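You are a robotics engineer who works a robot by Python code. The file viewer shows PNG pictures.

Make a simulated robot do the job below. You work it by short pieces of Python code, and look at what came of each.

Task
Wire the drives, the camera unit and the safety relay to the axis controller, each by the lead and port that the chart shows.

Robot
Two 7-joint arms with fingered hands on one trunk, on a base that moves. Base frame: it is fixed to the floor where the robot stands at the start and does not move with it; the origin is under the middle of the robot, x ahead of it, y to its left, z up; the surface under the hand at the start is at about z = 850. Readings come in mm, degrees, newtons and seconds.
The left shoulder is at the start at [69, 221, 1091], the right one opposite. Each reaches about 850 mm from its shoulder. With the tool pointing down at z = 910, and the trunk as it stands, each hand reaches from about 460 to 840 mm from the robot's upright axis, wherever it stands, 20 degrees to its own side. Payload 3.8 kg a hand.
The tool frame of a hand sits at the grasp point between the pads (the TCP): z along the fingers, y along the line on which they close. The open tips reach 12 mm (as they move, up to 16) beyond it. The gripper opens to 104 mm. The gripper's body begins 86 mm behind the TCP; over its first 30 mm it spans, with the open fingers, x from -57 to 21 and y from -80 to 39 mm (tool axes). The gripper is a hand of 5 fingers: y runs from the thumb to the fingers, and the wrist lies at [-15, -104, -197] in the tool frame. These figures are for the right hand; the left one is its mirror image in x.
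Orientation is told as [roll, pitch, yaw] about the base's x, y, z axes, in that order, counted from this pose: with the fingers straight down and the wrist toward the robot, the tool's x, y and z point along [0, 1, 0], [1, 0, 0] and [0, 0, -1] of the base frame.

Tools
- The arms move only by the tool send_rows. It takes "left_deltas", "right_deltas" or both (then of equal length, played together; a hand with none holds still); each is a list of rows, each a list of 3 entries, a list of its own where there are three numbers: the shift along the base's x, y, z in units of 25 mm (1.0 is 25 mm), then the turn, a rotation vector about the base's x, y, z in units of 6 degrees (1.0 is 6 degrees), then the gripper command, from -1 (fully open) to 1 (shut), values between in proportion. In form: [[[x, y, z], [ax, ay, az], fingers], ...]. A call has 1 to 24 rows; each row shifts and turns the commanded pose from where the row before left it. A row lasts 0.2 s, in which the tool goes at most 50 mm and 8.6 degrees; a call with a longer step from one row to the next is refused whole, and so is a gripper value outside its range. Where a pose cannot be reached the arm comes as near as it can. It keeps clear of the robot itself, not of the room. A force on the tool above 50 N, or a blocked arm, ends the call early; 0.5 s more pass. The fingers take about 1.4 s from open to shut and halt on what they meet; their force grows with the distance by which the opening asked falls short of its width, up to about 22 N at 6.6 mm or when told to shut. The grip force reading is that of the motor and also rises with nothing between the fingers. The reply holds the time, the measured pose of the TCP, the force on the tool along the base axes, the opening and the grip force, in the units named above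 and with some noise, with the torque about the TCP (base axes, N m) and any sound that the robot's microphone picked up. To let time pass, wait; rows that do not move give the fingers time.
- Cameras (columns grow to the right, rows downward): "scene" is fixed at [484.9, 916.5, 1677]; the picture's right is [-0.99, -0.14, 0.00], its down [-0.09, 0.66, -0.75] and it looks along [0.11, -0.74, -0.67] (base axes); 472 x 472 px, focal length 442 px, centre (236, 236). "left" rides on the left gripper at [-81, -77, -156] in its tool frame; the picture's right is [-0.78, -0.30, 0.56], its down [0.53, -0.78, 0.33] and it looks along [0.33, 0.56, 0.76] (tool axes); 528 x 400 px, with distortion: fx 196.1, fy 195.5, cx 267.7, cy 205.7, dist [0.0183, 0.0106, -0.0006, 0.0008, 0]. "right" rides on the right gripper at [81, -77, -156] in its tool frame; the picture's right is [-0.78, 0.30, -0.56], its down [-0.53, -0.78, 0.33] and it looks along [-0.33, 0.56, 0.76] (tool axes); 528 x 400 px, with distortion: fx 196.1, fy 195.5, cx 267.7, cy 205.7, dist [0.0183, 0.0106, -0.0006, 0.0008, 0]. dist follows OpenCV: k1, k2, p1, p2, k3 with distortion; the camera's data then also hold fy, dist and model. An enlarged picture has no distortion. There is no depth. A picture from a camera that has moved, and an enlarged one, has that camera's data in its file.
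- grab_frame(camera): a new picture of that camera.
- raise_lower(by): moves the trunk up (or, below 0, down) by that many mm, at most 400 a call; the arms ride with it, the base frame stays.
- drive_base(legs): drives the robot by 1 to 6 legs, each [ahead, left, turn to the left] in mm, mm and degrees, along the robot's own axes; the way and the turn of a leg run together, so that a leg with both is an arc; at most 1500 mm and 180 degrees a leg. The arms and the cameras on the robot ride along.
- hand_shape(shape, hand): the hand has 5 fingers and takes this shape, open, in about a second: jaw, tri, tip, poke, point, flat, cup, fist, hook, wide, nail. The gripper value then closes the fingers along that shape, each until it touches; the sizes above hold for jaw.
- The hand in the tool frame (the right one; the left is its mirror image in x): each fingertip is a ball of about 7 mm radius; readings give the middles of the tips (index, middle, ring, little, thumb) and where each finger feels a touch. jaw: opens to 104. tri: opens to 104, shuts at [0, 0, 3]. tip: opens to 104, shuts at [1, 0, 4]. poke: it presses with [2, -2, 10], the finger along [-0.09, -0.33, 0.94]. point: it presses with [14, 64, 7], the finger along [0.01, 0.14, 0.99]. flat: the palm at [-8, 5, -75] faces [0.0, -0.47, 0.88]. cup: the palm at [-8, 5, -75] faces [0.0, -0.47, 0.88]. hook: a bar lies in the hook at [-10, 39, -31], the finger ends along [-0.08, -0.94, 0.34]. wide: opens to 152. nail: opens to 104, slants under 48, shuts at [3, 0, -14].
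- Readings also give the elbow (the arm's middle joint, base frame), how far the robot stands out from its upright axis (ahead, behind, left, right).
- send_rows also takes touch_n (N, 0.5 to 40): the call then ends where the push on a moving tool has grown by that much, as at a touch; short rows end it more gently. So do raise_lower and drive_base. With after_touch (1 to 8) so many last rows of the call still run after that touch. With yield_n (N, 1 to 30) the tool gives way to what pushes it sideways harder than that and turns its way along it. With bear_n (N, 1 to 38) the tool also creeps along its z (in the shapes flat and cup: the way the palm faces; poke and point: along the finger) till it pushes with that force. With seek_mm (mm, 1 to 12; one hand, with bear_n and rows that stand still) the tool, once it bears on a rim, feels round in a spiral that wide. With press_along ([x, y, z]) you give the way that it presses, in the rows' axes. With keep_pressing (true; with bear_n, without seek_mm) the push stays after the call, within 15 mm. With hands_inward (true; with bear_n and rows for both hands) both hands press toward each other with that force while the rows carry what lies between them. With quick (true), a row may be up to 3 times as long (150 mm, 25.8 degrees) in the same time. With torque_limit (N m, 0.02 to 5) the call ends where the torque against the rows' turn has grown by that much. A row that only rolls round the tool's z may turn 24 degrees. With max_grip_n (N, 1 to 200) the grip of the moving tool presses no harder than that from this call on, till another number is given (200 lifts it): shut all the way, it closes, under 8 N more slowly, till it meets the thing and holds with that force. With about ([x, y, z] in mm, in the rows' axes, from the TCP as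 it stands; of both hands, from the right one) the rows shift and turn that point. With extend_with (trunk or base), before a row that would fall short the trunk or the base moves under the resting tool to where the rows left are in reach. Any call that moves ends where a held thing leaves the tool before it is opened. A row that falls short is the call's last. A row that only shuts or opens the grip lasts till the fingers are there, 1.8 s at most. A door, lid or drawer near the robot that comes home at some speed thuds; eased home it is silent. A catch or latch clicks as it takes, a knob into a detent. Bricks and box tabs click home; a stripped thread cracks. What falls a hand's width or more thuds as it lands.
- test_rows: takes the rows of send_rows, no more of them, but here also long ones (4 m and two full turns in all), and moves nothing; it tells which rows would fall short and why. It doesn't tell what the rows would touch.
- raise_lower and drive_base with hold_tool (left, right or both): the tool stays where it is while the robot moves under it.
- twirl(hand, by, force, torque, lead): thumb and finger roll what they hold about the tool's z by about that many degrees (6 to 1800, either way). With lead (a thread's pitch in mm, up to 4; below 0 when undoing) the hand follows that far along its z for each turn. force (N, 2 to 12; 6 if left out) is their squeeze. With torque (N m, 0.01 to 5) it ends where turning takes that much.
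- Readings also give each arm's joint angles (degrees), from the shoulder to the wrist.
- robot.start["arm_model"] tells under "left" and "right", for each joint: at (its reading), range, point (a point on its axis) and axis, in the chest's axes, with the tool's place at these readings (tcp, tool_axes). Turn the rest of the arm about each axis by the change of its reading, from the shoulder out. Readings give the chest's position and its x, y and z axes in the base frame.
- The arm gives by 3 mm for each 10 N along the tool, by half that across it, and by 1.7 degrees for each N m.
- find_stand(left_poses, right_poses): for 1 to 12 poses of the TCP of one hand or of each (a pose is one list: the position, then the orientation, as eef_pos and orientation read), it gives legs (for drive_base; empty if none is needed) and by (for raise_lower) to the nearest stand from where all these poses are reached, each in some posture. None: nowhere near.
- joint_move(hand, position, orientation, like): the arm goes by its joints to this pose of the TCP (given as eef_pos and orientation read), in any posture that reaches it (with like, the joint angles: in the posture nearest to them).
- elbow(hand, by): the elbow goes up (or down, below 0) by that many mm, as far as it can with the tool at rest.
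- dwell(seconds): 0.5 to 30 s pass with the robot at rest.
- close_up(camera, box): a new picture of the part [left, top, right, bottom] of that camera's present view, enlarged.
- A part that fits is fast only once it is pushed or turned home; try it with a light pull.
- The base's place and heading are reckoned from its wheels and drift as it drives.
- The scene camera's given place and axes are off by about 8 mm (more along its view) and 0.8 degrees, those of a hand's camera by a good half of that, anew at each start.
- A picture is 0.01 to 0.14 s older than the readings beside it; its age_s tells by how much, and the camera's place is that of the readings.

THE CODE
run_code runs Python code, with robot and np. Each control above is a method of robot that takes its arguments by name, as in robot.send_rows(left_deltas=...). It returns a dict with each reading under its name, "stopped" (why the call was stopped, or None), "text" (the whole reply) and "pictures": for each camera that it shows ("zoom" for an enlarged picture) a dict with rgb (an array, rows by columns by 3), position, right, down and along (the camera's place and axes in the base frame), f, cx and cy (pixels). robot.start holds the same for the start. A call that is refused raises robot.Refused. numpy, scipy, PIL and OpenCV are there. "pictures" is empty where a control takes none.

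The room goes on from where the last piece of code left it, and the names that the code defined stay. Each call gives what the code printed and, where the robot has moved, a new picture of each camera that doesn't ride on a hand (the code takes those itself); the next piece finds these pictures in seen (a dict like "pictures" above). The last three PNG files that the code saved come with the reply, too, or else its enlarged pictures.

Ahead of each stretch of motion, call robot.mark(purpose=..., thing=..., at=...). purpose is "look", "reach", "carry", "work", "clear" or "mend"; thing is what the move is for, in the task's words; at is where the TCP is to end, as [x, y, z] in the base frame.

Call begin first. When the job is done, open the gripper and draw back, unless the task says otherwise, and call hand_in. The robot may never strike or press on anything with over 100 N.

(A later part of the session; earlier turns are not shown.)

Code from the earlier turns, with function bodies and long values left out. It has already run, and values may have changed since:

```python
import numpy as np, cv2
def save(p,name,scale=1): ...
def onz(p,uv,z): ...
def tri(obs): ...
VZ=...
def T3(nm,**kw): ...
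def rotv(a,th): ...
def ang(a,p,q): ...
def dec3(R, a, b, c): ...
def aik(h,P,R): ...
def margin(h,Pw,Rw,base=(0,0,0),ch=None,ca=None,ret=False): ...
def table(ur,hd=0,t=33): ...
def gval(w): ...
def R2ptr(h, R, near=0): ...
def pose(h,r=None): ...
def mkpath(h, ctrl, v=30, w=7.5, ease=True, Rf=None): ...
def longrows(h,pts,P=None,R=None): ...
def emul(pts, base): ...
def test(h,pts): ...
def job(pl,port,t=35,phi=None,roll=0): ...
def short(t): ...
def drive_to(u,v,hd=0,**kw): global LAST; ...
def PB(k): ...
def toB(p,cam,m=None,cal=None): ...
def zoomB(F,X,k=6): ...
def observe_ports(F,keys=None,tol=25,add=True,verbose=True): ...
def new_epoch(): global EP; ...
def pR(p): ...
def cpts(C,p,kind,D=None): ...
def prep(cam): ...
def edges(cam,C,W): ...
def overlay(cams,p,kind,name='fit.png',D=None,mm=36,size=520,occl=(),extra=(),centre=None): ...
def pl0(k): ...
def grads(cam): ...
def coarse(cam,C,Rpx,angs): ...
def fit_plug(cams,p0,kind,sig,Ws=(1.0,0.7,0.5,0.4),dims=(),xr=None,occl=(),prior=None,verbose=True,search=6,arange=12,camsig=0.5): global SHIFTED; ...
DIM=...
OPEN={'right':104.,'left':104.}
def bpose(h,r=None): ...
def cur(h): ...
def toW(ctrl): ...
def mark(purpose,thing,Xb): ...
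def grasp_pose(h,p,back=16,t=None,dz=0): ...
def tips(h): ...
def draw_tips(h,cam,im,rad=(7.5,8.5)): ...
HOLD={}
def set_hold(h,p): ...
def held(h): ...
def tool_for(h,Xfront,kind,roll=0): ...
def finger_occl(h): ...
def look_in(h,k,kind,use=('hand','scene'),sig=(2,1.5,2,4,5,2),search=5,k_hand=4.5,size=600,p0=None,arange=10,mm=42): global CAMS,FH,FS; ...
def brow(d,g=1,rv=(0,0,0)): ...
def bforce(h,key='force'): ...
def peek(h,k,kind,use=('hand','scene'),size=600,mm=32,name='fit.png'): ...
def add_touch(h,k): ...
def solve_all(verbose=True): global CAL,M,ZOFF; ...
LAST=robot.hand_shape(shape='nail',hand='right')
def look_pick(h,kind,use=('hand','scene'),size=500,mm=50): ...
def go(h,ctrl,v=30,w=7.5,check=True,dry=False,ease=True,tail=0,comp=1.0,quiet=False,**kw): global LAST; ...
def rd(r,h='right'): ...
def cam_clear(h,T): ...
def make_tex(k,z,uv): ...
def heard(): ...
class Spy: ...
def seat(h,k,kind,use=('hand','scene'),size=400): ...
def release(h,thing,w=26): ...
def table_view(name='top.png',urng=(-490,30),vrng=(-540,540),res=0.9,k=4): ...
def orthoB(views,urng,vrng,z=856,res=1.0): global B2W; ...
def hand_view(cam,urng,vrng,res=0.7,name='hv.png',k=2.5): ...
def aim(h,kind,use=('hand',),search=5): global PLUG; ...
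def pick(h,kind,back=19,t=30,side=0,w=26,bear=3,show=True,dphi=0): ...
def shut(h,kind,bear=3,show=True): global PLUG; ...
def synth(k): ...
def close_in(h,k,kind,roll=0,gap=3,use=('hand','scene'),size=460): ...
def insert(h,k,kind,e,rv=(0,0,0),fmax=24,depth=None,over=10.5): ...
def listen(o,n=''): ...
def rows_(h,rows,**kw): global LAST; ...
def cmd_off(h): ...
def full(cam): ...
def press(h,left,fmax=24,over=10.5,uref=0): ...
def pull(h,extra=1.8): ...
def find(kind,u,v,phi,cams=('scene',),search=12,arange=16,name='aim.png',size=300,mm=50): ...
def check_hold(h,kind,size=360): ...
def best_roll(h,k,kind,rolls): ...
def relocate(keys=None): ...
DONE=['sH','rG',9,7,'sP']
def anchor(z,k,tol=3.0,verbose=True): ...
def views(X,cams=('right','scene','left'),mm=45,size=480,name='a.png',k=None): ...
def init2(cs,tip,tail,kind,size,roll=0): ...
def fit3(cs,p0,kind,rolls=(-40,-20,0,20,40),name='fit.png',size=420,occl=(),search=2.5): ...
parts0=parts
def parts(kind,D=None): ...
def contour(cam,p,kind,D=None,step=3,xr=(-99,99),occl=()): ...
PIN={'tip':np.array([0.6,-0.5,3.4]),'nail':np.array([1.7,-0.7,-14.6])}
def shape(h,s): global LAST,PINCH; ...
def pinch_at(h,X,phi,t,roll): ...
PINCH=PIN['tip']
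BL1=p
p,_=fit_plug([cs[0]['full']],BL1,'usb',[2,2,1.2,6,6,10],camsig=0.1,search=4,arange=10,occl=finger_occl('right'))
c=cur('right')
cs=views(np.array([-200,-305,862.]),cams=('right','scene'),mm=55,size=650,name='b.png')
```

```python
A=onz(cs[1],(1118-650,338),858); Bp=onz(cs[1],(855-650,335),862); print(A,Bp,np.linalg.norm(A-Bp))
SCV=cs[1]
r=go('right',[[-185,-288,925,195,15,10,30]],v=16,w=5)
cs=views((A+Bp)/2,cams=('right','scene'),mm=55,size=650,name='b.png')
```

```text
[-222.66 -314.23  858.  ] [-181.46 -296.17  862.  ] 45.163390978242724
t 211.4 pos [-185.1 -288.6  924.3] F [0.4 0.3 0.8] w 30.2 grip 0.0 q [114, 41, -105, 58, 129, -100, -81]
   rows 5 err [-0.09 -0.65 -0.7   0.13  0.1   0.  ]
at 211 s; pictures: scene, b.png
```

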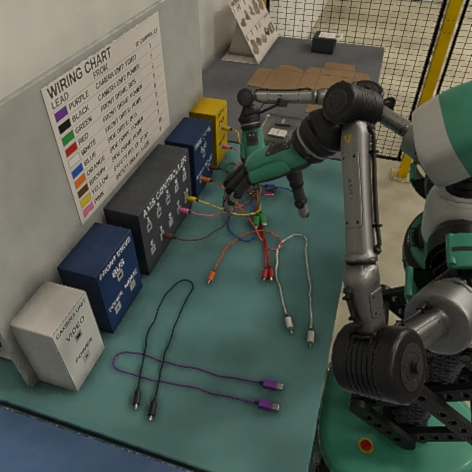

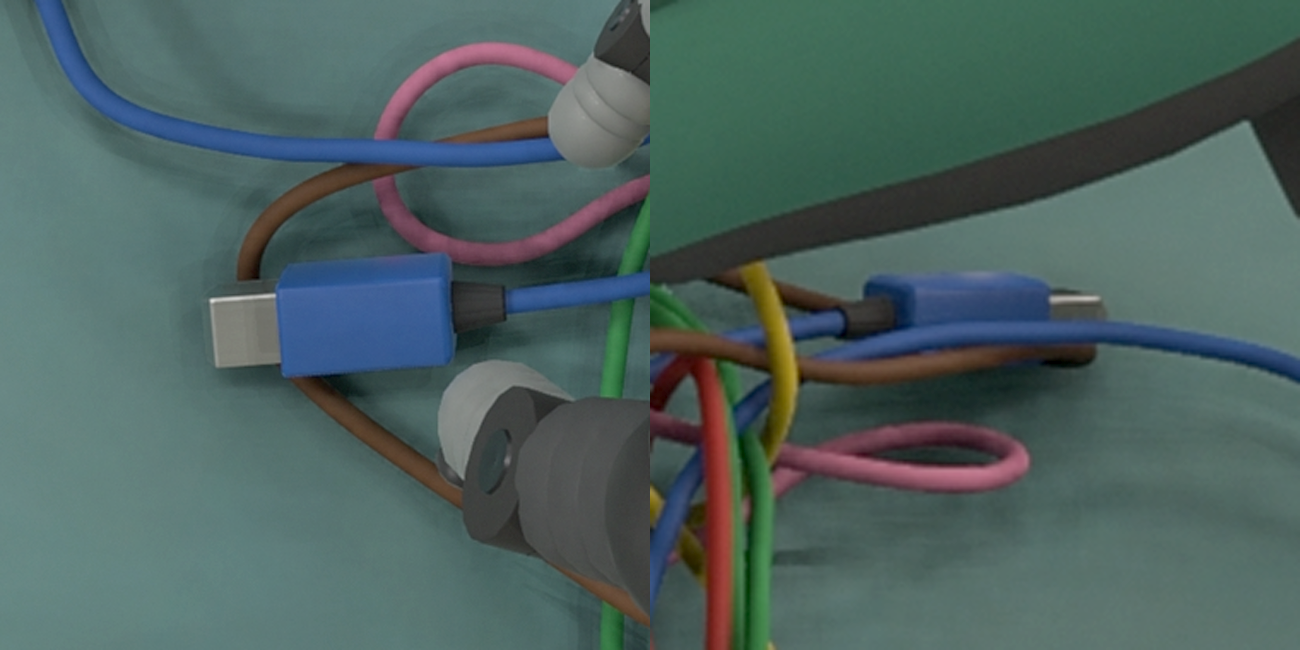

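```python
p=init2(cs,[(213,328),(1103,325)],[(505,302),(843,322)],'usb',650); print(p)
BL2,_=fit3(cs,p,'usb',rolls=(-70,-55,-40,-25),name='a.png',size=550)
def curve3(cs,ptsA,ptsB,offB):
    Bc=np.vstack([np.linspace(a,b,30) for a,b in zip(ptsB[:-1],ptsB[1:])])-[offB,0]; out=[]
    for a in ptsA:
        r_=[tri([(cs[0],a),(cs[1],b)]) for b in Bc]; i=int(np.argmin([x[1][0] for x in r_])); out.append(np.r_[r_[i][0],r_[i][1][0]])
    return np.array(out)
for nm,a,b in [('blue',[(200,143),(300,150),(400,152),(500,152)],[(800,365),(880,343),(1000,330),(1100,333),(1200,347),(1299,368)]),('brown',[(270,215),(330,180),(480,133),(540,127)],[(700,342),(800,368),(880,375),(1000,360),(1070,352)]),('pink',[(420,240),(490,255),(570,225)],[(790,485),(850,450),(940,432),(1000,440)])]:
    c3=curve3(cs,a,b,650); print(nm,'\n',np.c_[c3,(c3[:,:3]-BL2[:3])@pR(BL2)])
```

```text
len 50.3 [2.61 2.61] [1.37 1.37]
[-209.9  -309.08  859.46  220.77  -16.78    0.  ]
fit3 [-209.03 -308.62  858.6   220.98  -15.34  -24.12] [0.86 0.54]
blue 
 [[-237.28 -296.69  870.05    0.06    9.99  -31.1     2.08]
 [-223.73 -288.29  875.04    0.06   -6.51  -29.05    3.72]
 [-210.61 -278.97  878.9     0.16  -22.97  -27.4     3.88]
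 [-198.06 -268.94  881.23    0.14  -39.07  -25.99    2.32]]
brown 
 [[-220.63 -297.4   864.01    0.47   -0.08  -16.96   -1.47]
 [-216.9  -287.69  869.24    0.08  -10.32  -22.49   -1.09]
 [-202.37 -267.33  877.43    0.06  -35.94  -28.41   -2.14]
 [-195.26 -260.52  879.59    0.1   -45.99  -28.64   -2.81]]
pink 
 [[-198.2  -282.07  852.25    0.08  -23.     -6.54  -17.07]
 [-186.29 -275.48  849.77    0.05  -35.17   -1.54  -21.29]
 [-179.9  -262.55  852.63    1.83  -48.76   -6.31  -24.27]]
at 211 s; pictures: a.png
```

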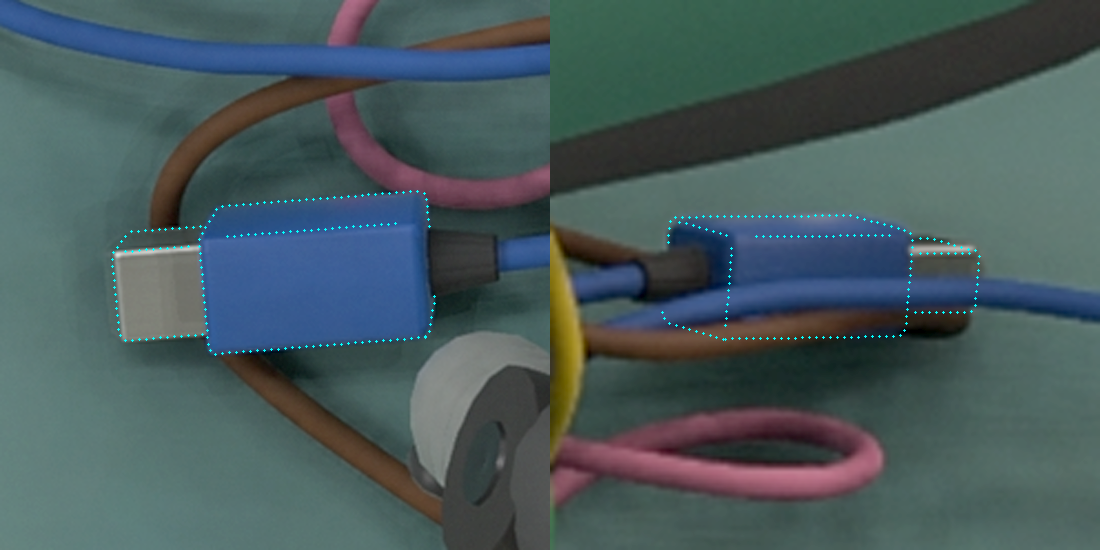

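```python
X=BL2[:3]-pR(BL2)[:,0]*19+[0,0,1.0]; print(X)
for dphi in (0,-8):
  for t in (16,10):
    for ro in (-12,-5):
        G=pinch_at('right',X,BL2[3]+dphi,t,ro)
        print(dphi,t,ro,short(test('right',toW([np.r_[G[:3]+[0,0,35],G[3:],28],np.r_[G,28]])))[:140])
```

```text
[-195.19 -296.61  864.63]
0 16 -12 right hand would fall short: row 1, 2 (row 1: joint 5, 6 at its end (1 is at the shoulder); short by 5.0 mm and 8.0 degrees; no clear postur
0 16 -5 every row is in reach
0 10 -12 right hand would fall short: row 2 (row 2: joint 5, 6 at its end (1 is at the shoulder); short by 13.0 mm and 1.0 degrees; the last pose is 
0 10 -5 every row is in reach
-8 16 -12 right hand would fall short: row 1, 2 (row 1: joint 5, 6 at its end (1 is at the shoulder); short by 3.0 mm and 4.0 degrees; the last pose i
-8 16 -5 every row is in reach
-8 10 -12 every row is in reach
-8 10 -5 every row is in reach
at 211 s; pictures: scene
```

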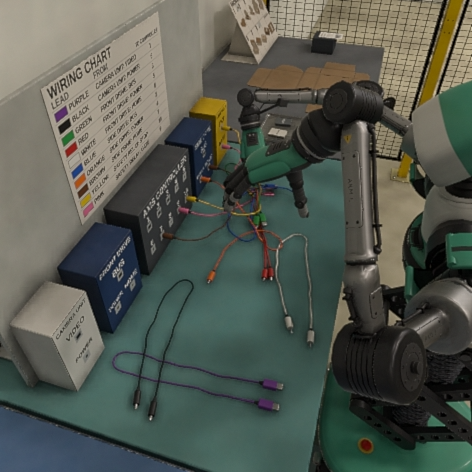

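```python
G=pinch_at('right',X+pR(BL2)[:,1]*0.7,BL2[3]-2,15,-6); mark('reach','other blue plug',G)
r=go('right',[np.r_[G[:3]+[0,0,45],G[3:],24],np.r_[G[:3]+[0,0,20],G[3:],24]],v=14,w=6,tail=1)
z=zoomB(full('right'),BL2[:3]-pR(BL2)[:,0]*10,k=4.5)
p,_=fit_plug([z],BL2,'usb',[1.5,1.5,0.8,3,2,4],camsig=0.1,search=4,arange=6,occl=finger_occl('right')); overlay(SHIFTED,p,'usb',size=500,mm=45,name='a.png',occl=finger_occl('right')); BL2=p
X=BL2[:3]-pR(BL2)[:,0]*19+[0,0,1.0]; G=pinch_at('right',X+pR(BL2)[:,1]*0.7,BL2[3]-2,15,-6)
r=go('right',[np.r_[G,24]],v=5,touch_n=3)
print((tips('right')[[0,4]]-BL2[:3])@pR(BL2))
cs=views(BL2[:3]-pR(BL2)[:,0]*10,cams=('right',),mm=40,size=600,name='b.png')
```

```text
t 213.2 pos [-194.2 -295.7  888. ] F [-0.6  0.6  0.2] w 27.7 grip 0.1 q [109, 28, -122, 35, 146, -115, -118]
   rows 8 err [-0.53  0.28  0.48  0.05 -0.1   0.2 ]
fit [-208.86 -307.66  858.52  219.13  -18.04  -22.67] sd [0.16 0.19 0.43 0.31 0.46 0.44] off [0. 0.] inl [(171, 0.81)] {}
t 214.9 pos [-194.  -295.4  868.3] F [-0.1 -0.5  1.3] w 26.6 grip 0.1 q [107, 28, -121, 35, 146, -113, -117]
   rows 6 err [-0.66  0.32 -0.01 -0.1  -0.   -0.  ]
[[-20.3  -18.27  -5.76]
 [-17.92  19.72   7.2 ]]
at 215 s; pictures: scene, a.png, b.png
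```

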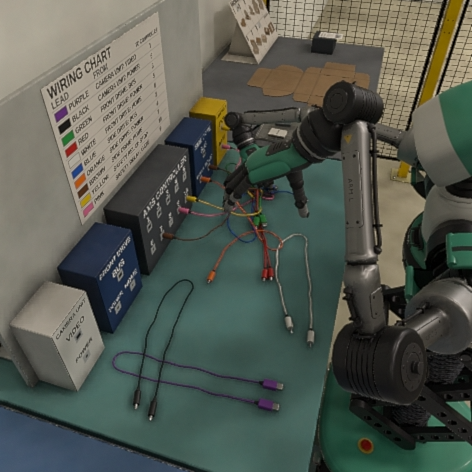

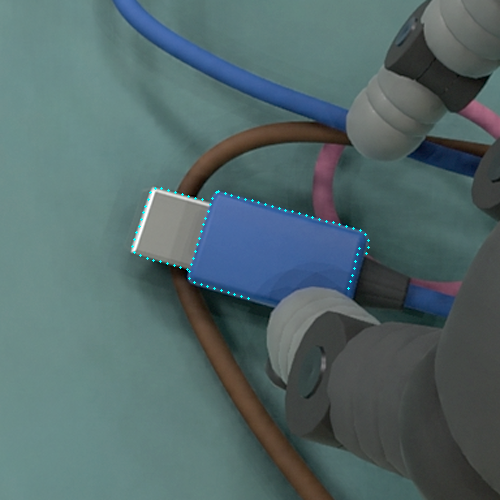

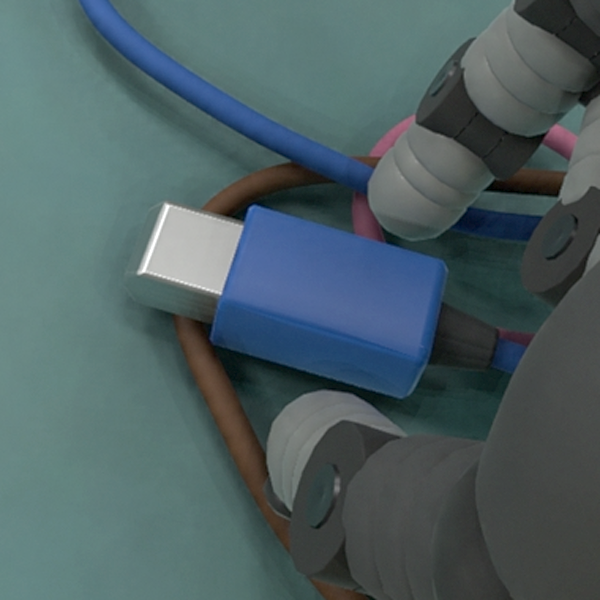

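```python
best=None
for ro in (-10,0,10):
  for pit in (-18,-8):
    q=BL2.copy(); q[5]=ro; q[4]=pit
    p,_=fit_plug([cs[0]['full']],q,'usb',[3,3,3,5,8,10],camsig=0.1,search=3,arange=6,occl=finger_occl('right'),verbose=False)
    C=contour(SHIFTED[0],p,'usb',occl=finger_occl('right')); d,w=edges(SHIFTED[0],C,4); s=np.mean(w*(np.abs(d)<1.2)); print(p,round(s,2))
    if best is None or s>best[0]: best=(s,p,SHIFTED)
BL2=best[1]; overlay(best[2],BL2,'usb',size=500,name='a.png',occl=finger_occl('right')); print((tips('right')[[0,4]]-BL2[:3])@pR(BL2),tips('right')[[0,4]])
```

```text
[-210.08 -305.11  855.8   218.98  -12.9    -3.15] 0.74
[-210.08 -305.11  855.82  219.01  -12.84   -3.14] 0.74
[-210.08 -305.1   855.78  218.98  -12.92   -3.14] 0.74
[-210.9  -303.93  853.19  219.87  -11.4     2.59] 0.78
[-210.91 -303.94  853.2   219.9   -11.35    2.57] 0.78
[-210.91 -303.94  853.2   219.92  -11.31    2.58] 0.78
[[-20.47 -14.21  10.07]
 [-17.88  25.65   5.44]] [[-206.34 -281.02  866.45]
 [-182.17 -312.99  863.17]]
at 215 s; pictures: a.png
```

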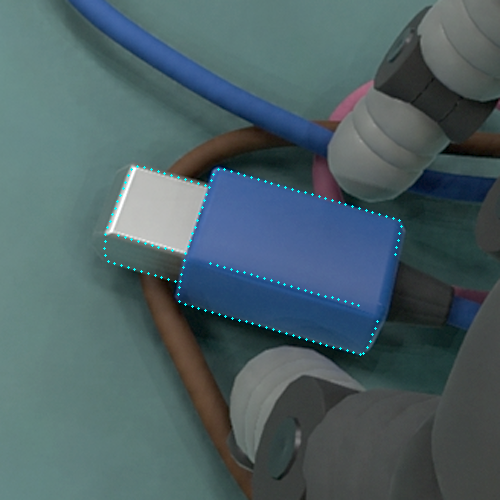

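```python
a=np.radians(BL2[3]); d=np.array([np.cos(a),np.sin(a),0])
r=rows_('right',[brow([0,0,-2.2],gval(19),d*4),brow([0,0,-0.5],1),brow([0,0,0],1),brow([0,0,0],1)]); OPEN['right']=0; print(LAST['right_fingertips'],tips('right')[[0,4]])
def fit_held(h,p0,rolls=(-10,0,10),pits=(0,),extra=(),sig=(3,3,3,5,8,10),size=500,name='held.png',mid=True):
    z=zoomB(full(h),p0[:3]-pR(p0)[:,0]*8,k=5); best=None; oc=finger_occl(h)
    for ro in rolls:
      for pit in pits:
        q=np.array(p0,float); q[5]+=ro; q[4]+=pit
        p,_=fit_plug([z]+list(extra),q,'usb',sig,camsig=[0.1]+[0.8]*len(extra),search=4,arange=8,occl=oc,verbose=False)
        s=0
        for c in SHIFTED: C=contour(c,p,'usb',occl=oc); dd,w=edges(c,C,4); s+=np.mean(w*(np.abs(dd)<1.2))
        if best is None or s>best[0]: best=(s,p,SHIFTED)
    s,p,cams=best
    if mid and not len(extra):   # slide along the view until the plug sits midway between the tips
        rr=p[:3]-z['position']; rr/=np.linalg.norm(rr); y=pR(p)[:,1]; T=tips(h)[[0,4]]; m=T[0]*0.53+T[1]*0.47; k=((m-p[:3])@y)/(rr@y); print('  slide',round(k,1)); p=p.copy(); p[:3]+=k*rr
    overlay(cams,p,'usb',size=size,name=name,occl=oc); print('held',p,round(s,2),'tips',((tips(h)[[0,4]]-p[:3])@pR(p)).ravel().round(1)); set_hold(h,p); return p
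q=BL2.copy(); q[:3]=tips('right')[[0,4]].mean(0)+pR(q)[:,0]*19; q[5]=0
p=fit_held('right',q)
```

```text
t 216.6 pos [-193.7 -295.8  868. ] F [0.5 0.7 0.7] w 10.2 grip 21.6 q [110, 30, -122, 42, 144, -109, -114]
   > right_mean force: [0.11, -0.08, 1.03]
   > right_touch: [[0.8, 7.5, 4.7], -, -, -, [-0.3, -9.1, 3.5]]
[[2.8, 11.0, 4.2], [-9.1, -3.2, -55.6], [-25.5, -6.2, -63.8], [-37.5, -5.6, -68.8], [-1.7, -13.6, 3.6]] [[-203.44 -289.25  865.12]
 [-185.03 -306.11  863.54]]
  slide -6.3
held [-206.96 -309.28  857.83  224.52   -6.87    1.21] 0.69 tips [-17.3 -11.7   5.5 -18.4  13.2   3.3]
in hand: front [15.44 -3.13 14.58] axis [ 0.92 -0.13  0.37]
at 217 s; pictures: scene, held.png
```

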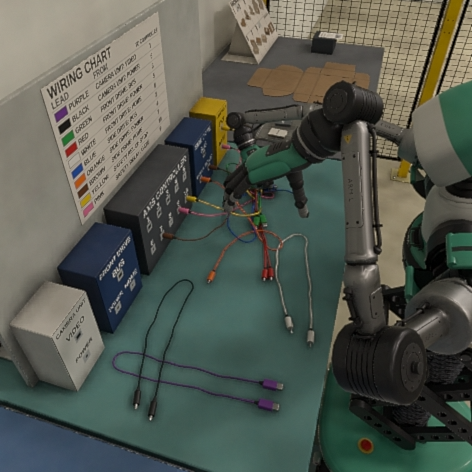

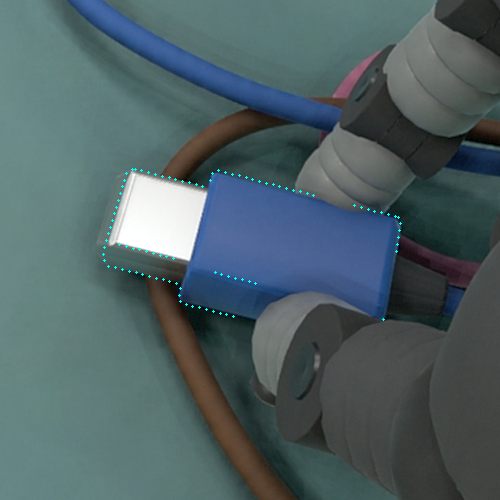

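```python
KD='usb'; TG='sB'
HOLD['right']=(HOLD['right'][0]+np.array([0.9,-0.9,-2.2]),HOLD['right'][1])
pre=tool_for('right',PB(TG)-[DIM[KD]['Lp']+22,0,0],KD); pre[4]-=2; c=cur('right'); print(pre)
p1=[c+[-8,0,45,-6,0,0,0],[-215,-280,970,165,18,0,0],[-205,-270,1000,100,20,0,0]]; p2=[[-130,-265,1005,30,20,0,0],pre+[-30,0,10,3,1,0,0],pre]
print(short(test('right',toW(p1+p2+[pre+[48,0,0,0,-5,0,0]]))))
mark('carry','blue lead to side drive BUS',tool_for('right',PB(TG),KD))
r=go('right',p1+p2,v=20,w=7.8,tail=1); print(LAST['right_fingertips'])
def look_usb(h,k,use=('scene',),rolls=(-12,0,12),pits=(0,8),size=560,mm=38,search=5,sig=(3,3,3,6,8,12)):
    p0=held(h); mid=(p0[:3]-[15,0,0]+PB(k))/2; oc=finger_occl(h)
    cams=[anchor(zoomB(full(h),mid,k=5),k)]+[anchor(zoomB(full(u),mid),k) for u in use]; best=None
    for ro in rolls:
      for pit in pits:
        q=p0.copy(); q[5]+=ro; q[4]+=pit; q[2]+=17*np.sin(np.radians(pit))
        p,_=fit_plug(cams,q,'usb',sig,occl=oc,camsig=[0.1 if c['ok'] else 0.6 for c in cams],search=search,arange=10,verbose=False); s=[]
        for c in SHIFTED: C=contour(c,p,'usb',occl=oc); dd,w=edges(c,C,4); s.append(np.mean(w*(np.abs(dd)<1.2)))
        if best is None or sum(s)>sum(best[0]): best=(s,p,SHIFTED)
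    s,p,cams=best; overlay(cams,p,'usb',centre=mid+[3,0,0],mm=mm,size=size,extra=[PB(k)],occl=oc)
    e=p[:3]+pR(p)[:,0]*DIM['usb']['Lp']-PB(k); print('tip-hole',e,'yaw,pitch,roll',p[3:],np.round(s,2)); set_hold(h,p); print('tips',((tips(h)[[0,4]]-p[:3])@pR(p)).ravel().round(1)); return p,e
p,e=look_usb('right',TG)
```

```text
[ -53.92 -261.12  975.61   -7.62   20.07   -2.6     0.  ]
every row is in reach
t 224.2 pos [ -52.6 -262.4  976.1] F [ 0.4  0.1 -0.3] w 9.1 grip 22.0 q [125, 22, -120, 66, 78, -98, 141]
   > right_touch: [[0.3, 7.1, 4.1], -, -, -, [-1.2, -8.7, 3.0]]
   rows 33 err [ 1.28 -1.24  0.49 -0.15 -0.07  0.2 ]
[[1.1, 10.7, 3.4], [-9.0, -1.6, -59.1], [-26.0, -5.5, -66.0], [-36.9, -5.6, -69.2], [-1.2, -13.3, 3.1]]
  anchor right [ 0.35 -0.28] mm, score 0.85
tip-hole [-22.26  -0.93  -1.01] yaw,pitch,roll [-2.39 -2.92 -4.61] [0.63 0.74]
in hand: front [14.95 -4.69 12.06] axis [ 0.92 -0.1   0.38]
tips [-17.5 -13.9   2.  -17.4  10.2   2.5]
at 224 s; pictures: scene, fit.png
```

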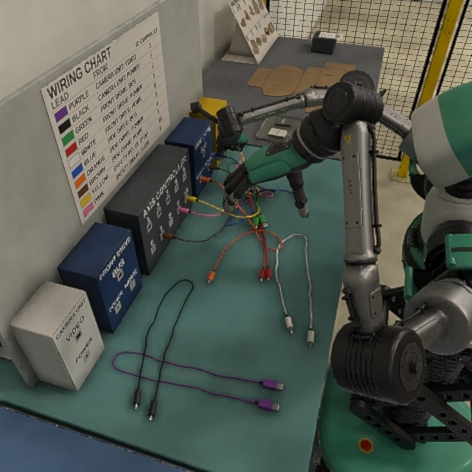

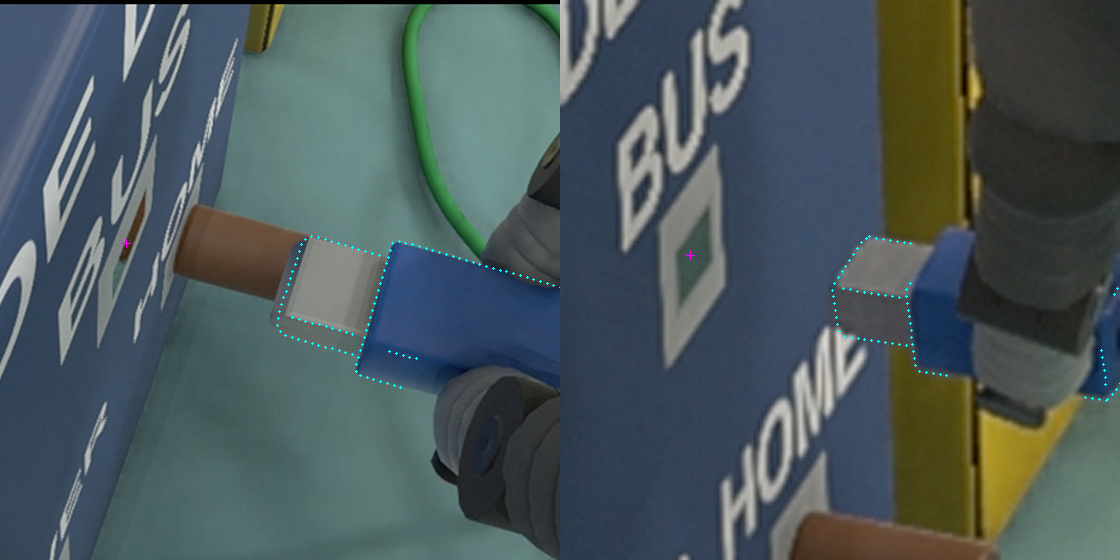

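```python
oc=finger_occl('right'); cams=[anchor(zoomB(full('right'),p[:3]-[5,0,0],k=6),TG),anchor(zoomB(full('scene'),p[:3]),TG)]
p2,D=fit_plug(cams,p,'usb',[2,2,2,4,4,8],dims=('wb','hb','Lb','wp','hp','Lp'),search=0,camsig=0.15,occl=oc,Ws=(0.8,0.6,0.5,0.4,0.3))
overlay(SHIFTED,p2,'usb',D=D,size=760,mm=24,occl=oc,centre=p2[:3]-[7,0,0])
```

```text
anchor right [ 0.32 -0.17] mm, score 0.81
fit [ -34.01 -260.33  969.86   -0.68   -0.92   -4.39] sd [0.14 0.22 0.28 0.33 0.6  0.98] off [-0.04  0.02  0.04 -0.02] inl [(152, 0.75), (86, 0.73)] {'wb': 8.02, 'hb': 6.03, 'Lb': 27.95, 'wp': 5.91, 'hp': 4.13, 'Lp': 11.17}
at 224 s; pictures: fit.png
```

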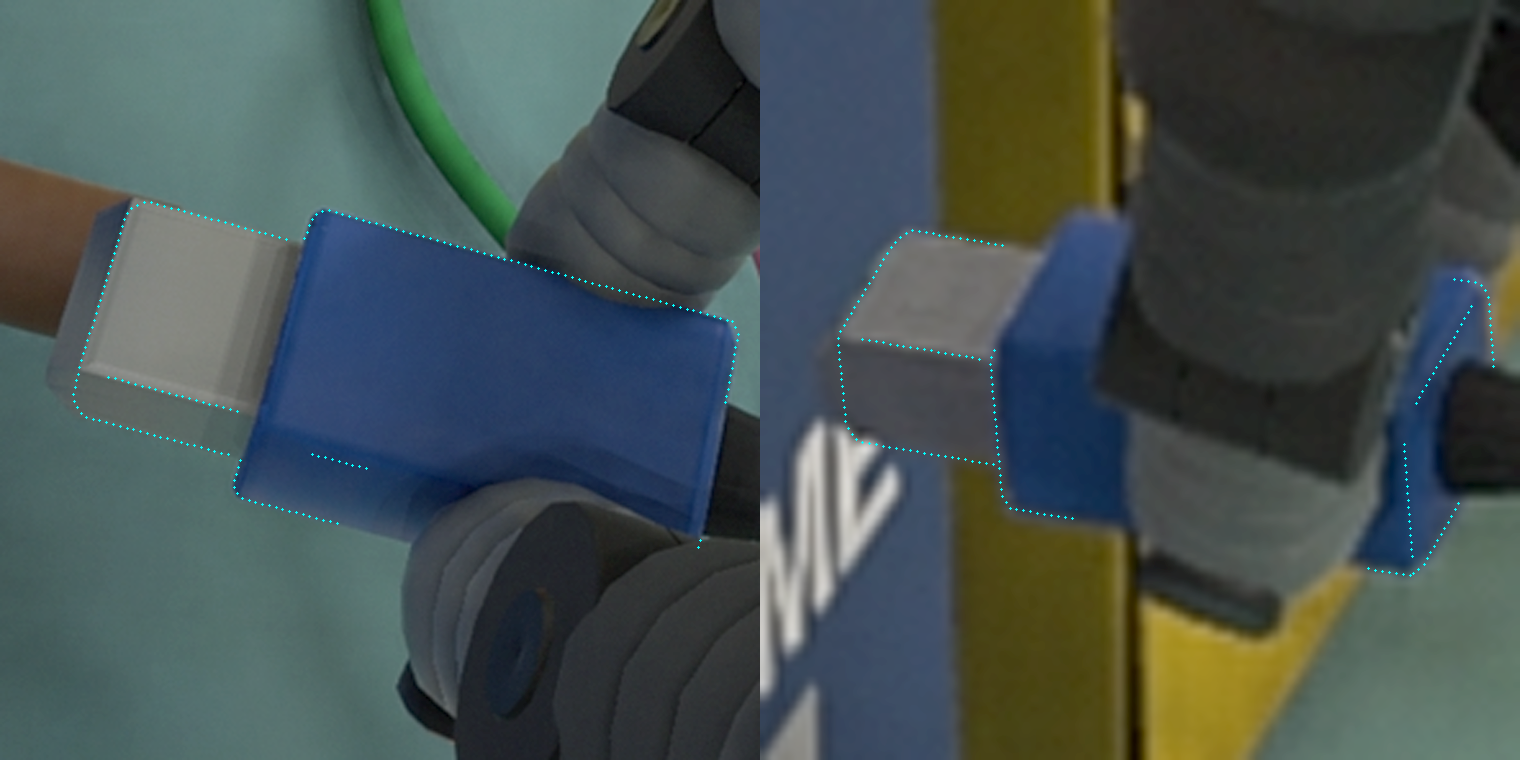

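```python
DIM['usb']=dict(wb=8.0,hb=6.0,Lb=28,wp=5.95,hp=4.0,Lp=12.9)
def parts(kind,D=None):
    PP=list(parts0(kind,D)); D=DIM[kind] if D is None else D
    if kind=='usb':
        def rect(x,w,h,c): return np.array([[x,sy*(w-c+c*np.cos(a)),sz*(h-c+c*np.sin(a))] for sy in(1,-1) for sz in(1,-1) for a in (0,.785,1.571)])
        PP[0]=np.vstack([PP[0],[[x,sy*(D['wb']-.45),sz*(D['hb']-.45)] for x in (-.45,-D['Lb']+.45) for sy in (1,-1) for sz in (1,-1)]])
        PP[1]=np.vstack([rect(0,D['wp'],D['hp'],.3),rect(D['Lp']-2.1,D['wp'],D['hp'],.3),rect(D['Lp'],D['wp']-1.2,D['hp']-1.2,.3),[[x,sy*(D['wp']-.2),sz*(D['hp']-.2)] for x in (D['Lp']-2.1,0.2) for sy in (1,-1) for sz in (1,-1)]])
    return PP
p2,D=fit_plug(cams,p2,'usb',[2,2,2,4,4,8],search=0,camsig=0.15,occl=oc,Ws=(0.8,0.6,0.5,0.4,0.3)); set_hold('right',p2)
def close_usb(h,k,gap=3.5,use=('scene',)):
    T=tool_for(h,PB(k)-[DIM['usb']['Lp']+gap,0,0],'usb'); E=tool_for(h,PB(k)+[12,0,0],'usb')
    print('camera clear',round(cam_clear(h,tool_for(h,PB(k)+[4,0,0],'usb')),1),short(test(h,toW([T,E]))))
    go(h,[T],v=6,w=3,tail=1)
    return look_usb(h,k,use=use,rolls=(0,),pits=(0,),size=600,mm=26,search=2.5,sig=(2,2,2,2,2,3))
p,e=close_usb('right',TG)
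```

```text
fit [ -34.02 -260.41  969.74   -1.25   -1.81   -3.4 ] sd [0.12 0.18 0.22 0.29 0.52 0.45] off [-0.14  0.    0.16  0.  ] inl [(156, 0.73), (83, 0.71)] {}
in hand: front [14.98 -4.71 12.02] axis [ 0.92 -0.12  0.36]
camera clear 97.0 every row is in reach
t 225.5 pos [ -35.2 -263.3  975.1] F [ 0.2 -0.1 -0.2] w 9.1 grip 22.2 q [124, 22, -118, 62, 78, -94, 139]
   > right_touch: [[-0.3, 7.5, 3.1], -, -, -, [-1.0, -8.4, 2.8]]
   rows 6 err [-0.06 -0.61 -0.62 -0.09 -0.01 -0.08]
  anchor right [0.38 0.34] mm, score 0.71
tip-hole [-3.8  -0.85 -0.18] yaw,pitch,roll [ 0.01  0.07 -0.31] [0.66 0.66]
in hand: front [14.93 -4.48 11.52] axis [ 0.92 -0.12  0.36]
tips [-17.5 -13.3   2.2 -16.9  10.8   2.2]
at 226 s; pictures: scene, fit.png
```

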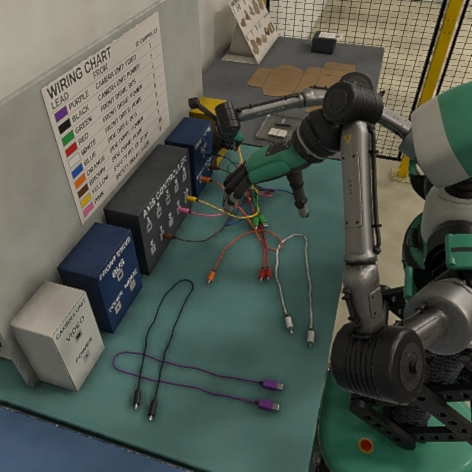

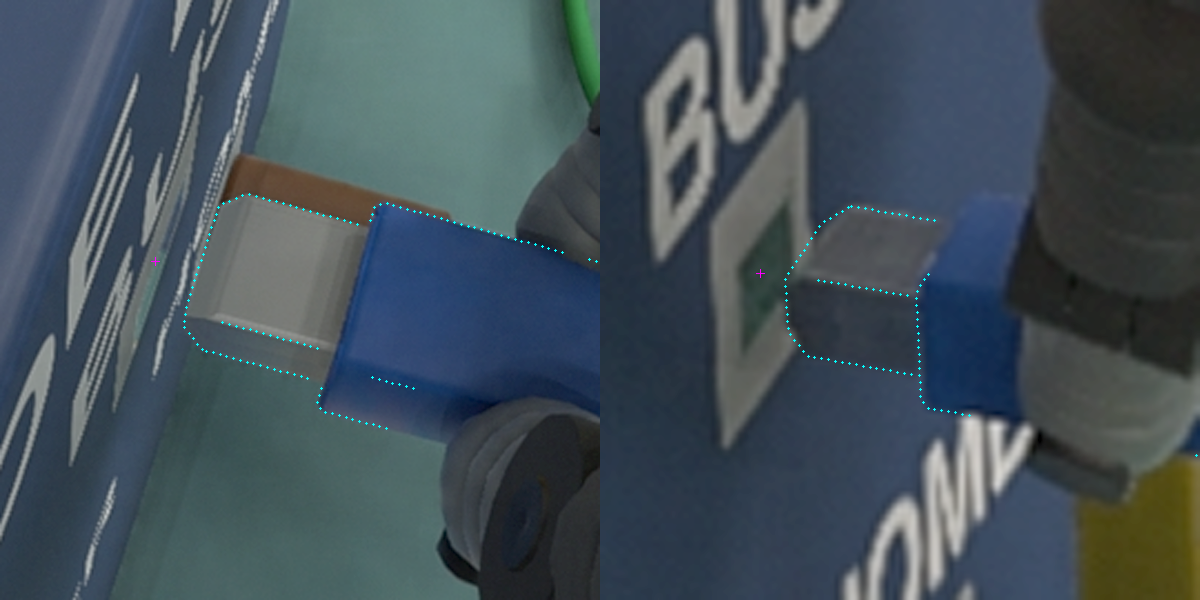

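```python
mark('work','blue lead into side drive BUS',tool_for('right',PB(TG),KD))
ok=insert('right',TG,KD,e,over=10); print(ok)
if ok: pull('right')
seat('right',TG,KD,size=450)
```

```text
t 226.8 pos [ -28.2 -263.   974.5] F [-5.  -0.9 -0.2] w 9.1 grip 21.9 q [123, 20, -118, 58, 78, -94, 137]
   > right_touch: [[0.3, 7.4, 3.7], -, -, -, [-1.4, -8.7, 2.7]]
   in by 3.2
   SOUND rows heard: snap
t 228.1 pos [ -13.9 -262.2  976.9] F [-16.2  -2.8  -0.8] w 9.4 grip 21.6 q [121, 16, -117, 50, 77, -93, 134]
   > right_touch: [[-0.3, 7.5, 5.1], -, -, -, [-3.5, -6.7, 2.0]]
   > heard: snap
   in by 17.5 [1.4, 12.0, 3.8] [-4.2, -12.8, 1.8]
True
t 229.3 pos [ -18.9 -261.3  974.3] F [ 4.  -0.5  0.1] w 9.5 grip 21.8 q [123, 18, -119, 56, 79, -92, 136]
   > right_touch: [[1.7, 8.2, 4.4], -, -, -, [0.4, -8.5, 3.1]]
   pull: L 10.7 moved -5.0 F [ 4.  -0.5  0.1]
fit [   0.09 -259.97  970.03   -0.91    3.57    1.14] sd [0.22 0.26 0.26 0.46 0.86 0.86] off [ 0.43 -0.73 -0.01  0.02] inl [(74, 0.66), (45, 0.53)] {}
   seat [ 0.09  0.03 -0.07 -0.91  3.57  1.14]
at 229 s; pictures: scene, fit.png
```

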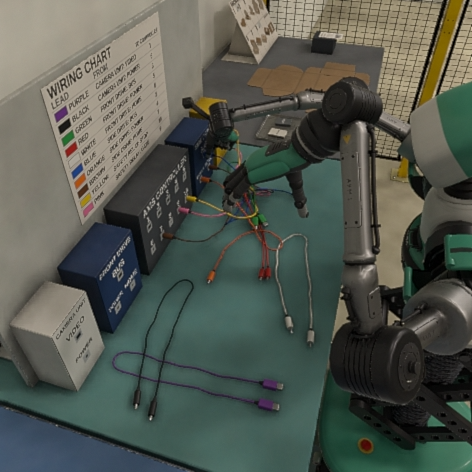

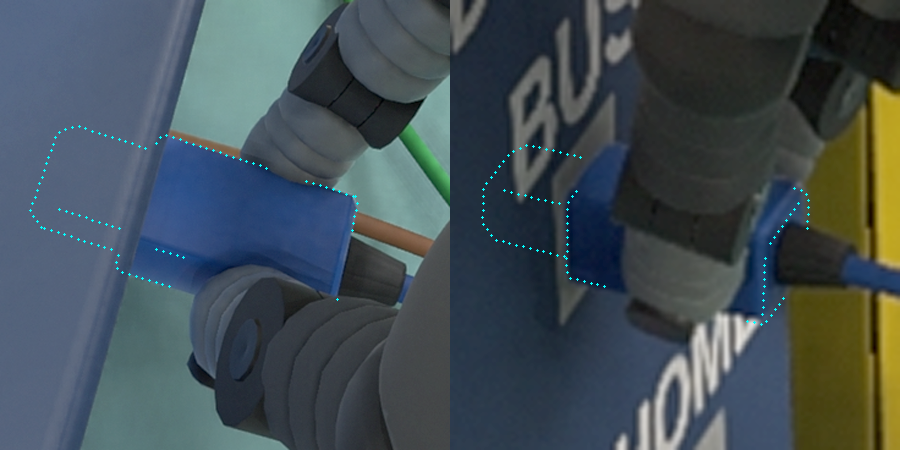

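```python
DONE.append('sB')
table_view(vrng=(-380,540),res=0.8)
hand_view('left',(-480,-20),(-200,500),res=0.6)
```

```text
at 229 s; pictures: top.png, hv.png
```

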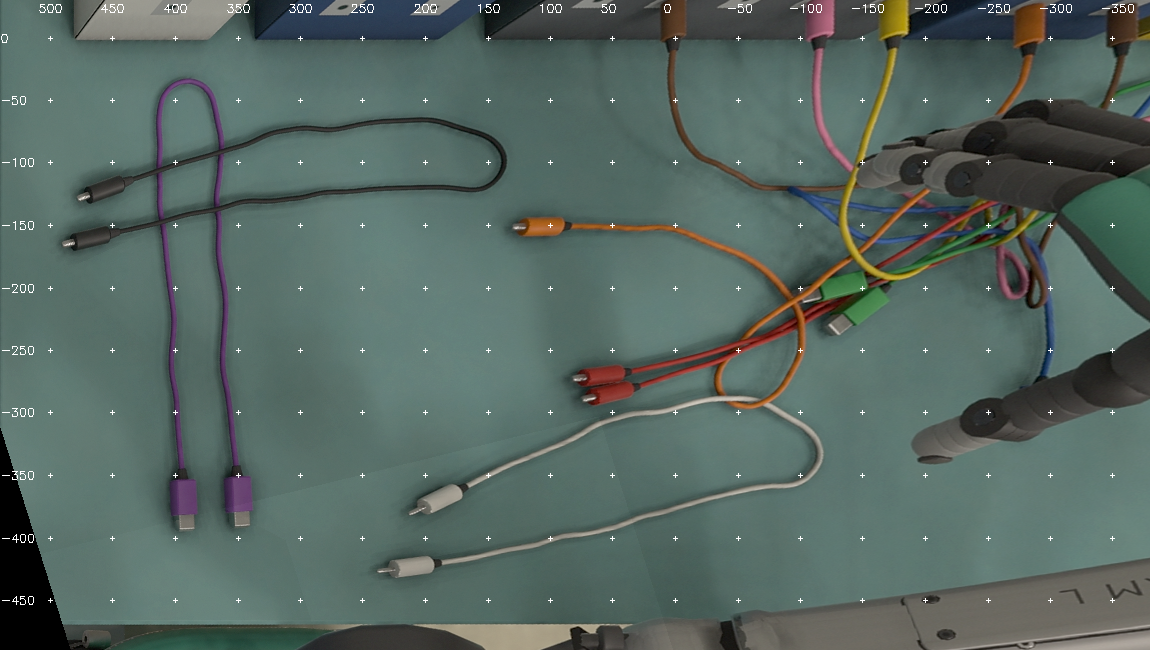

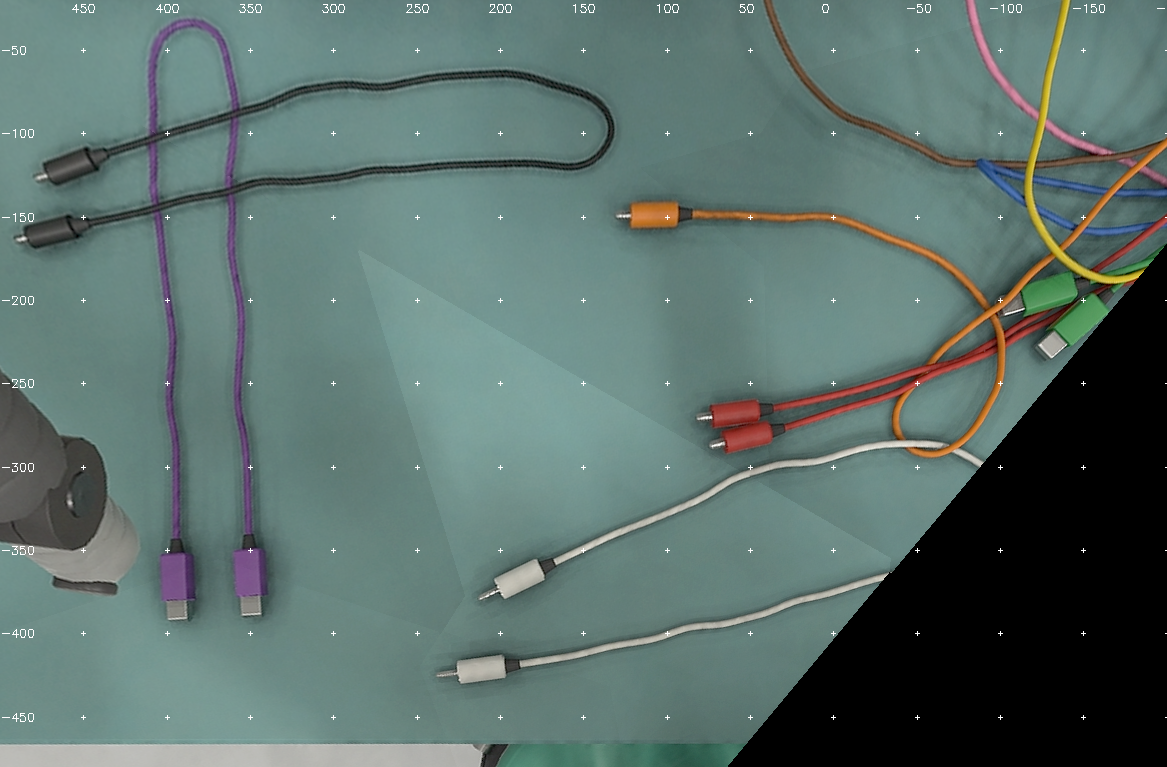

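```python
def job2(u,v,ph,port,shp,roll,t=30,t2=22):
    global PINCH
    PINCH=PIN[shp]; G=pinch_at('right',[u,v,859],ph,t,0); pv,pz=VZ[port]; E=pinch_at('right',[-6,pv,pz-5],0,t2,roll); up=np.array([0,0,70,0,0,0])
    return [G+up,G,G+up,[(u-100)/2,(v+pv)/2,1000,ph/2,t,roll/2],E-[60,0,0,0,0,0],E]
J={'orange4':job2(-150,103,90,4,'nail',8),'red5':job2(-282,46,100,5,'nail',20),'whiteA8':job2(-366,184,118,8,'nail',10),'whiteB8':job2(-422,208,95,8,'nail',10),'blue2':job2(-335,-255,135,2,'tip',0,33,30),'green3':job2(-205,-130,108,3,'tip',0,20,30)}
for base in [(-745,110,0),(-745,140,0),(-730,130,0),(-745,170,0)]:
    print(base)
    for k,j in J.items():
        print('  ',k,short(test('right',emul([[-200,base[1]-250,1020,60,30,0]]+j,base))).replace('right hand would fall short: ','')[:130])
```

```text
(-745, 110, 0)
   orange4 every row is in reach
   red5 every row is in reach
   whiteA8 every row is in reach
   whiteB8 row 2, 3 (row 2: joint 4 at its end (1 is at the shoulder); short by 194.0 mm and 16.0 degrees; another posture of the arm reaches
   blue2 every row is in reach
   green3 every row is in reach
(-745, 140, 0)
   orange4 every row is in reach
   red5 every row is in reach
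   whiteA8 every row is in reach
   whiteB8 row 2, 3, 4, 5 (row 2: joint 4 at its end (1 is at the shoulder); short by 201.0 mm and 18.0 degrees; another posture of the arm r
   blue2 every row is in reach
   green3 every row is in reach
(-730, 130, 0)
   orange4 every row is in reach
   red5 every row is in reach
   whiteA8 every row is in reach
   whiteB8 row 2, 3, 4, 5 (row 2: joint 4 at its end (1 is at the shoulder); short by 243.0 mm and 20.0 degrees; another posture of the arm r
   blue2 every row is in reach
   green3 every row is in reach
(-745, 170, 0)
   orange4 every row is in reach
   red5 every row is in reach
   whiteA8 every row is in reach
   whiteB8 row 2, 3, 4, 5 (row 2: joint 4 at its end (1 is at the shoulder); short by 196.0 mm and 18.0 degrees; another posture of the arm r
   blue2 every row is in reach
   green3 every row is in reach
at 229 s; pictures: scene
```

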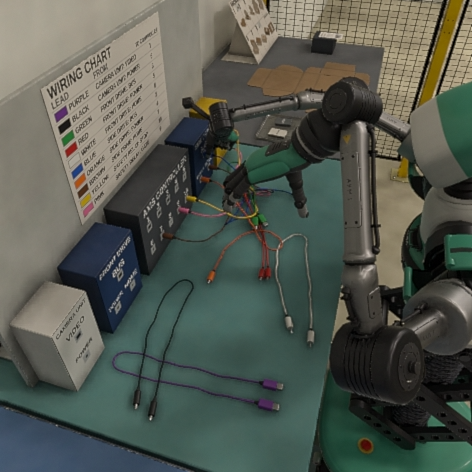

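```python
c=cur('right'); mark('clear','blue lead plug',[-110,-230,1030])
shape('right','nail'); c=cur('right')
r=go('right',[c+[-15,0,40,0,0,0,-30],[-135,-215,1025,25,28,0,40]],v=28,w=7)
mark('reach','second orange plug',[-150,103,845])
r=drive_to(-738,150); TG=None; relocate()
KD='barrel'; PLUG=find(KD,-150,107,90,('scene','left'))
G=grasp_pose('right',PLUG,back=18,t=31)
r=go('right',[[-150,30,985,60,31,0,28],[G[0],G[1]-5,930,G[3],31,0,26],[G[0],G[1],G[2]+42,G[3],31,0,26]],v=28,w=7.5)
aim('right',KD); save(full('right')['rgb'],'a.png',1.6)
```

```text
t 230.3 pos [ -20.2 -261.8  975.6] F [ 0.1 -0.4 -1. ] w 96.5 grip 0.2 q [123, 18, -119, 56, 79, -92, 136]
t 232.7 pos [-136.  -216.2 1023.9] F [ 0.8 -0.2  0.1] w 40.2 grip 0.0 q [139, 47, -116, 110, 69, -86, 135]
   rows 7 err [-1.04 -1.22 -1.1   0.03 -0.3  -0.1 ]
leg [ -8.01 158.41] -0.12604511471350222
None [76.5, 326.3, -9.9] [-738.57  154.09    0.  ]
left [(1, [-3.1, -5.3]), (2, [-3.2, -5.3]), (3, [-3.8, -5.9]), (6, [-3.0, -4.5]), (8, [-4.0, -5.2]), ('fB', [-2.3, -4.0]), ('fP', [-2.2, -3.5]), ('fH', [-2.5, -3.7]), ('cV', [-2.1, -2.8]), ('cP', [-2.0, -2.8])]
right [(2, [11.1, 1.0]), (3, [8.7, 1.8]), (4, [7.7, 2.5]), (5, [6.4, 2.9]), (6, [10.0, -0.9]), (8, [7.2, 0.8])]
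rms 0.19 n 136 L [ 0.03 -0.17 -0.24  1.49 -1.14  8.31] R [-0.43  0.06 -0.23  3.66  0.29  1.6 ] S [ 0.68 -0.19  0.09  1.04 -1.55 -6.32] M [777.49  47.87  -9.86  -4.92] touch [-1.13 -0.29] bad []
base [-738.31  154.26    0.  ] -0.038565806212428555
fit [-151.47  122.9   857.14   91.16    0.6     0.14] sd [0.26 0.42 0.39 0.29 0.46 0.5 ] off [ 0.11  0.01 -1.07 -1.16] inl [(95, 0.86), (115, 0.82)] {}
t 237.1 pos [-148.3  110.7  884.4] F [ 0.1 -0.8 -0.3] w 25.9 grip 0.1 q [118, 44, -117, 104, 67, -31, 87]
   rows 12 err [ 2.2  -0.32 -1.35 -0.1   0.1   0.1 ]
fit [-150.6   121.97  857.08   91.25    0.54    0.13] sd [0.19 0.12 0.36 0.3  0.45 0.5 ] off [-0.  0.] inl [(88, 0.68)] {}
at 237 s; pictures: scene, aim.png, a.png
```

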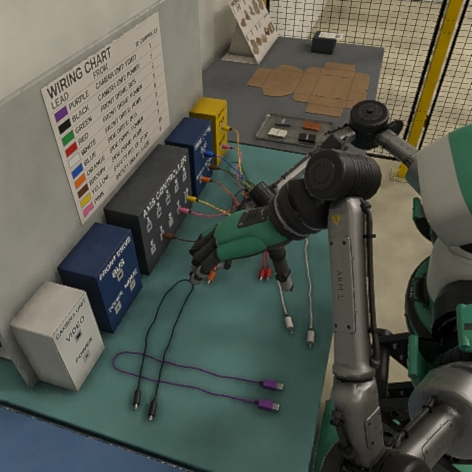

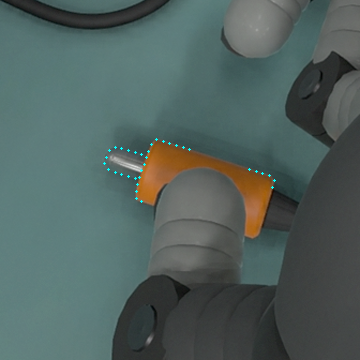

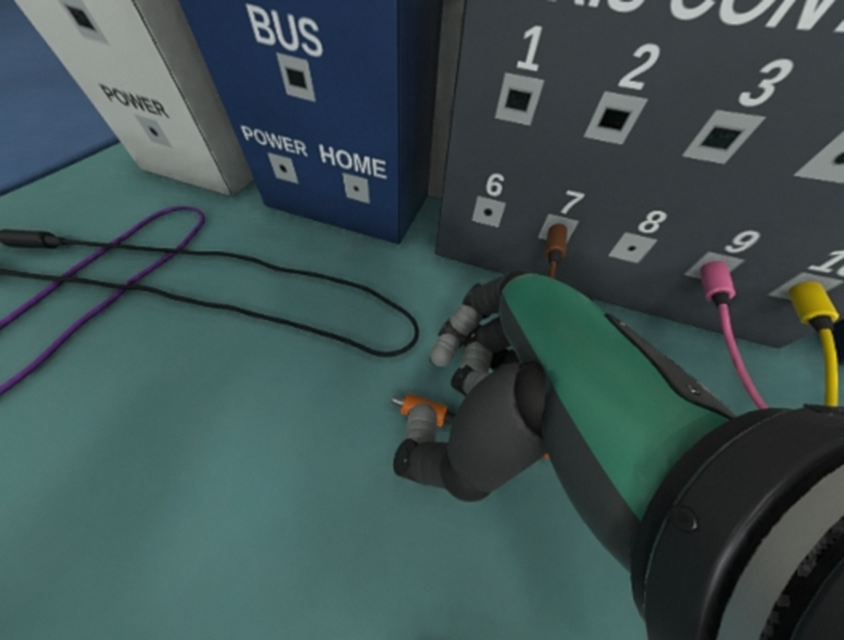

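```python
ok=pick('right',KD,back=18,t=31); assert ok
TG=4; ROLL=5
pre=tool_for('right',PB(TG)-[DIM[KD]['Lp']+18,0,0],KD,ROLL); pre[4]-=4; c=cur('right')
path=[c+[0,0,60,-3,0,0,0],[-140,30,975,50,30,0,0],pre+[-40,5,6,6,2,0,0],pre]
print(short(test('right',toW(path+[pre+[40,0,0,0,-4,0,0]]))))
mark('carry','orange lead to controller port 4',tool_for('right',PB(TG),KD,ROLL))
r=go('right',path,v=22,w=7.5,tail=1)
p=look_in('right',TG,KD,size=480,search=6,k_hand=5,mm=38,arange=14,sig=(2,2,3,6,8,2))
```

```text
t 238.2 pos [-149.2  110.5  853.3] F [0.6 0.5 0.1] w 25.9 grip 0.1 q [114, 43, -118, 103, 61, -28, 90]
   rows 4 err [ 0.43  0.46 -0.39 -0.19  0.1  -0.  ]
t 239.8 pos [-148.9  110.6  844.4] F [-0.   0.2  0.8] w 26.4 grip 0.2 q [112, 43, -117, 102, 59, -28, 91]
   > right_touch: [-, [-12.7, 1.0, -24.7], -, -, -]
   > stopped in row 5 (right hand): touch as t
   tips in plug frame [-16.9 -22.6   1.  -16.7  19.9   1.5]
t 242.5 pos [-147.8  110.2  844.1] F [ 0.9 -0.6  3.5] w 8.7 grip 22.3 q [112, 43, -117, 102, 59, -28, 91]
   > right_mean force: [-0.07, 0.11, 3.03]
   > right_touch: [[2.9, 6.8, -13.7], -, -, -, [3.2, -7.9, -15.7]]
   tips [4.1, 10.2, -14.9] [3.6, -13.3, -15.9]
fit [-149.62  121.9   857.29   90.28    1.78    0.15] sd [0.19 0.14 0.33 0.4  0.74 0.5 ] off [-0.   -0.01] inl [(116, 0.76)] {}
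   tips in plug frame [-15.7 -12.    2.2 -16.9  11.5   2.8]
in hand: front [16.83 -1.56 -5.25] axis [0.87 0.01 0.49]
every row is in reach
t 246.6 pos [-37.8 -54.7 971.4] F [ 0.3  0.1 -0.3] w 6.9 grip 9.5 q [120, 24, -110, 69, 71, -91, 140]
   > right_touch: [[4.5, 6.3, -12.9], -, -, -, [3.1, -7.9, -15.1]]
   rows 18 err [ 1.21  0.85 -0.76  0.68  0.01 -0.  ]
  anchor right [ 0.74 -0.51] mm, score 0.84
fit [-26.21 -53.   985.62   4.82   2.51   4.44] sd [0.11 0.18 0.36 0.35 0.82 1.93] off [-0.07  0.06  0.06 -0.06] inl [(100, 0.78), (48, 0.5)] {}
tip-hole [-17.35   2.75   0.93] yaw,pitch,roll [4.82 2.51 4.44]
in hand: front [16.5  -2.69 -7.71] axis [ 0.92 -0.06  0.39]
at 247 s; pictures: scene, held.png, fit.png
```

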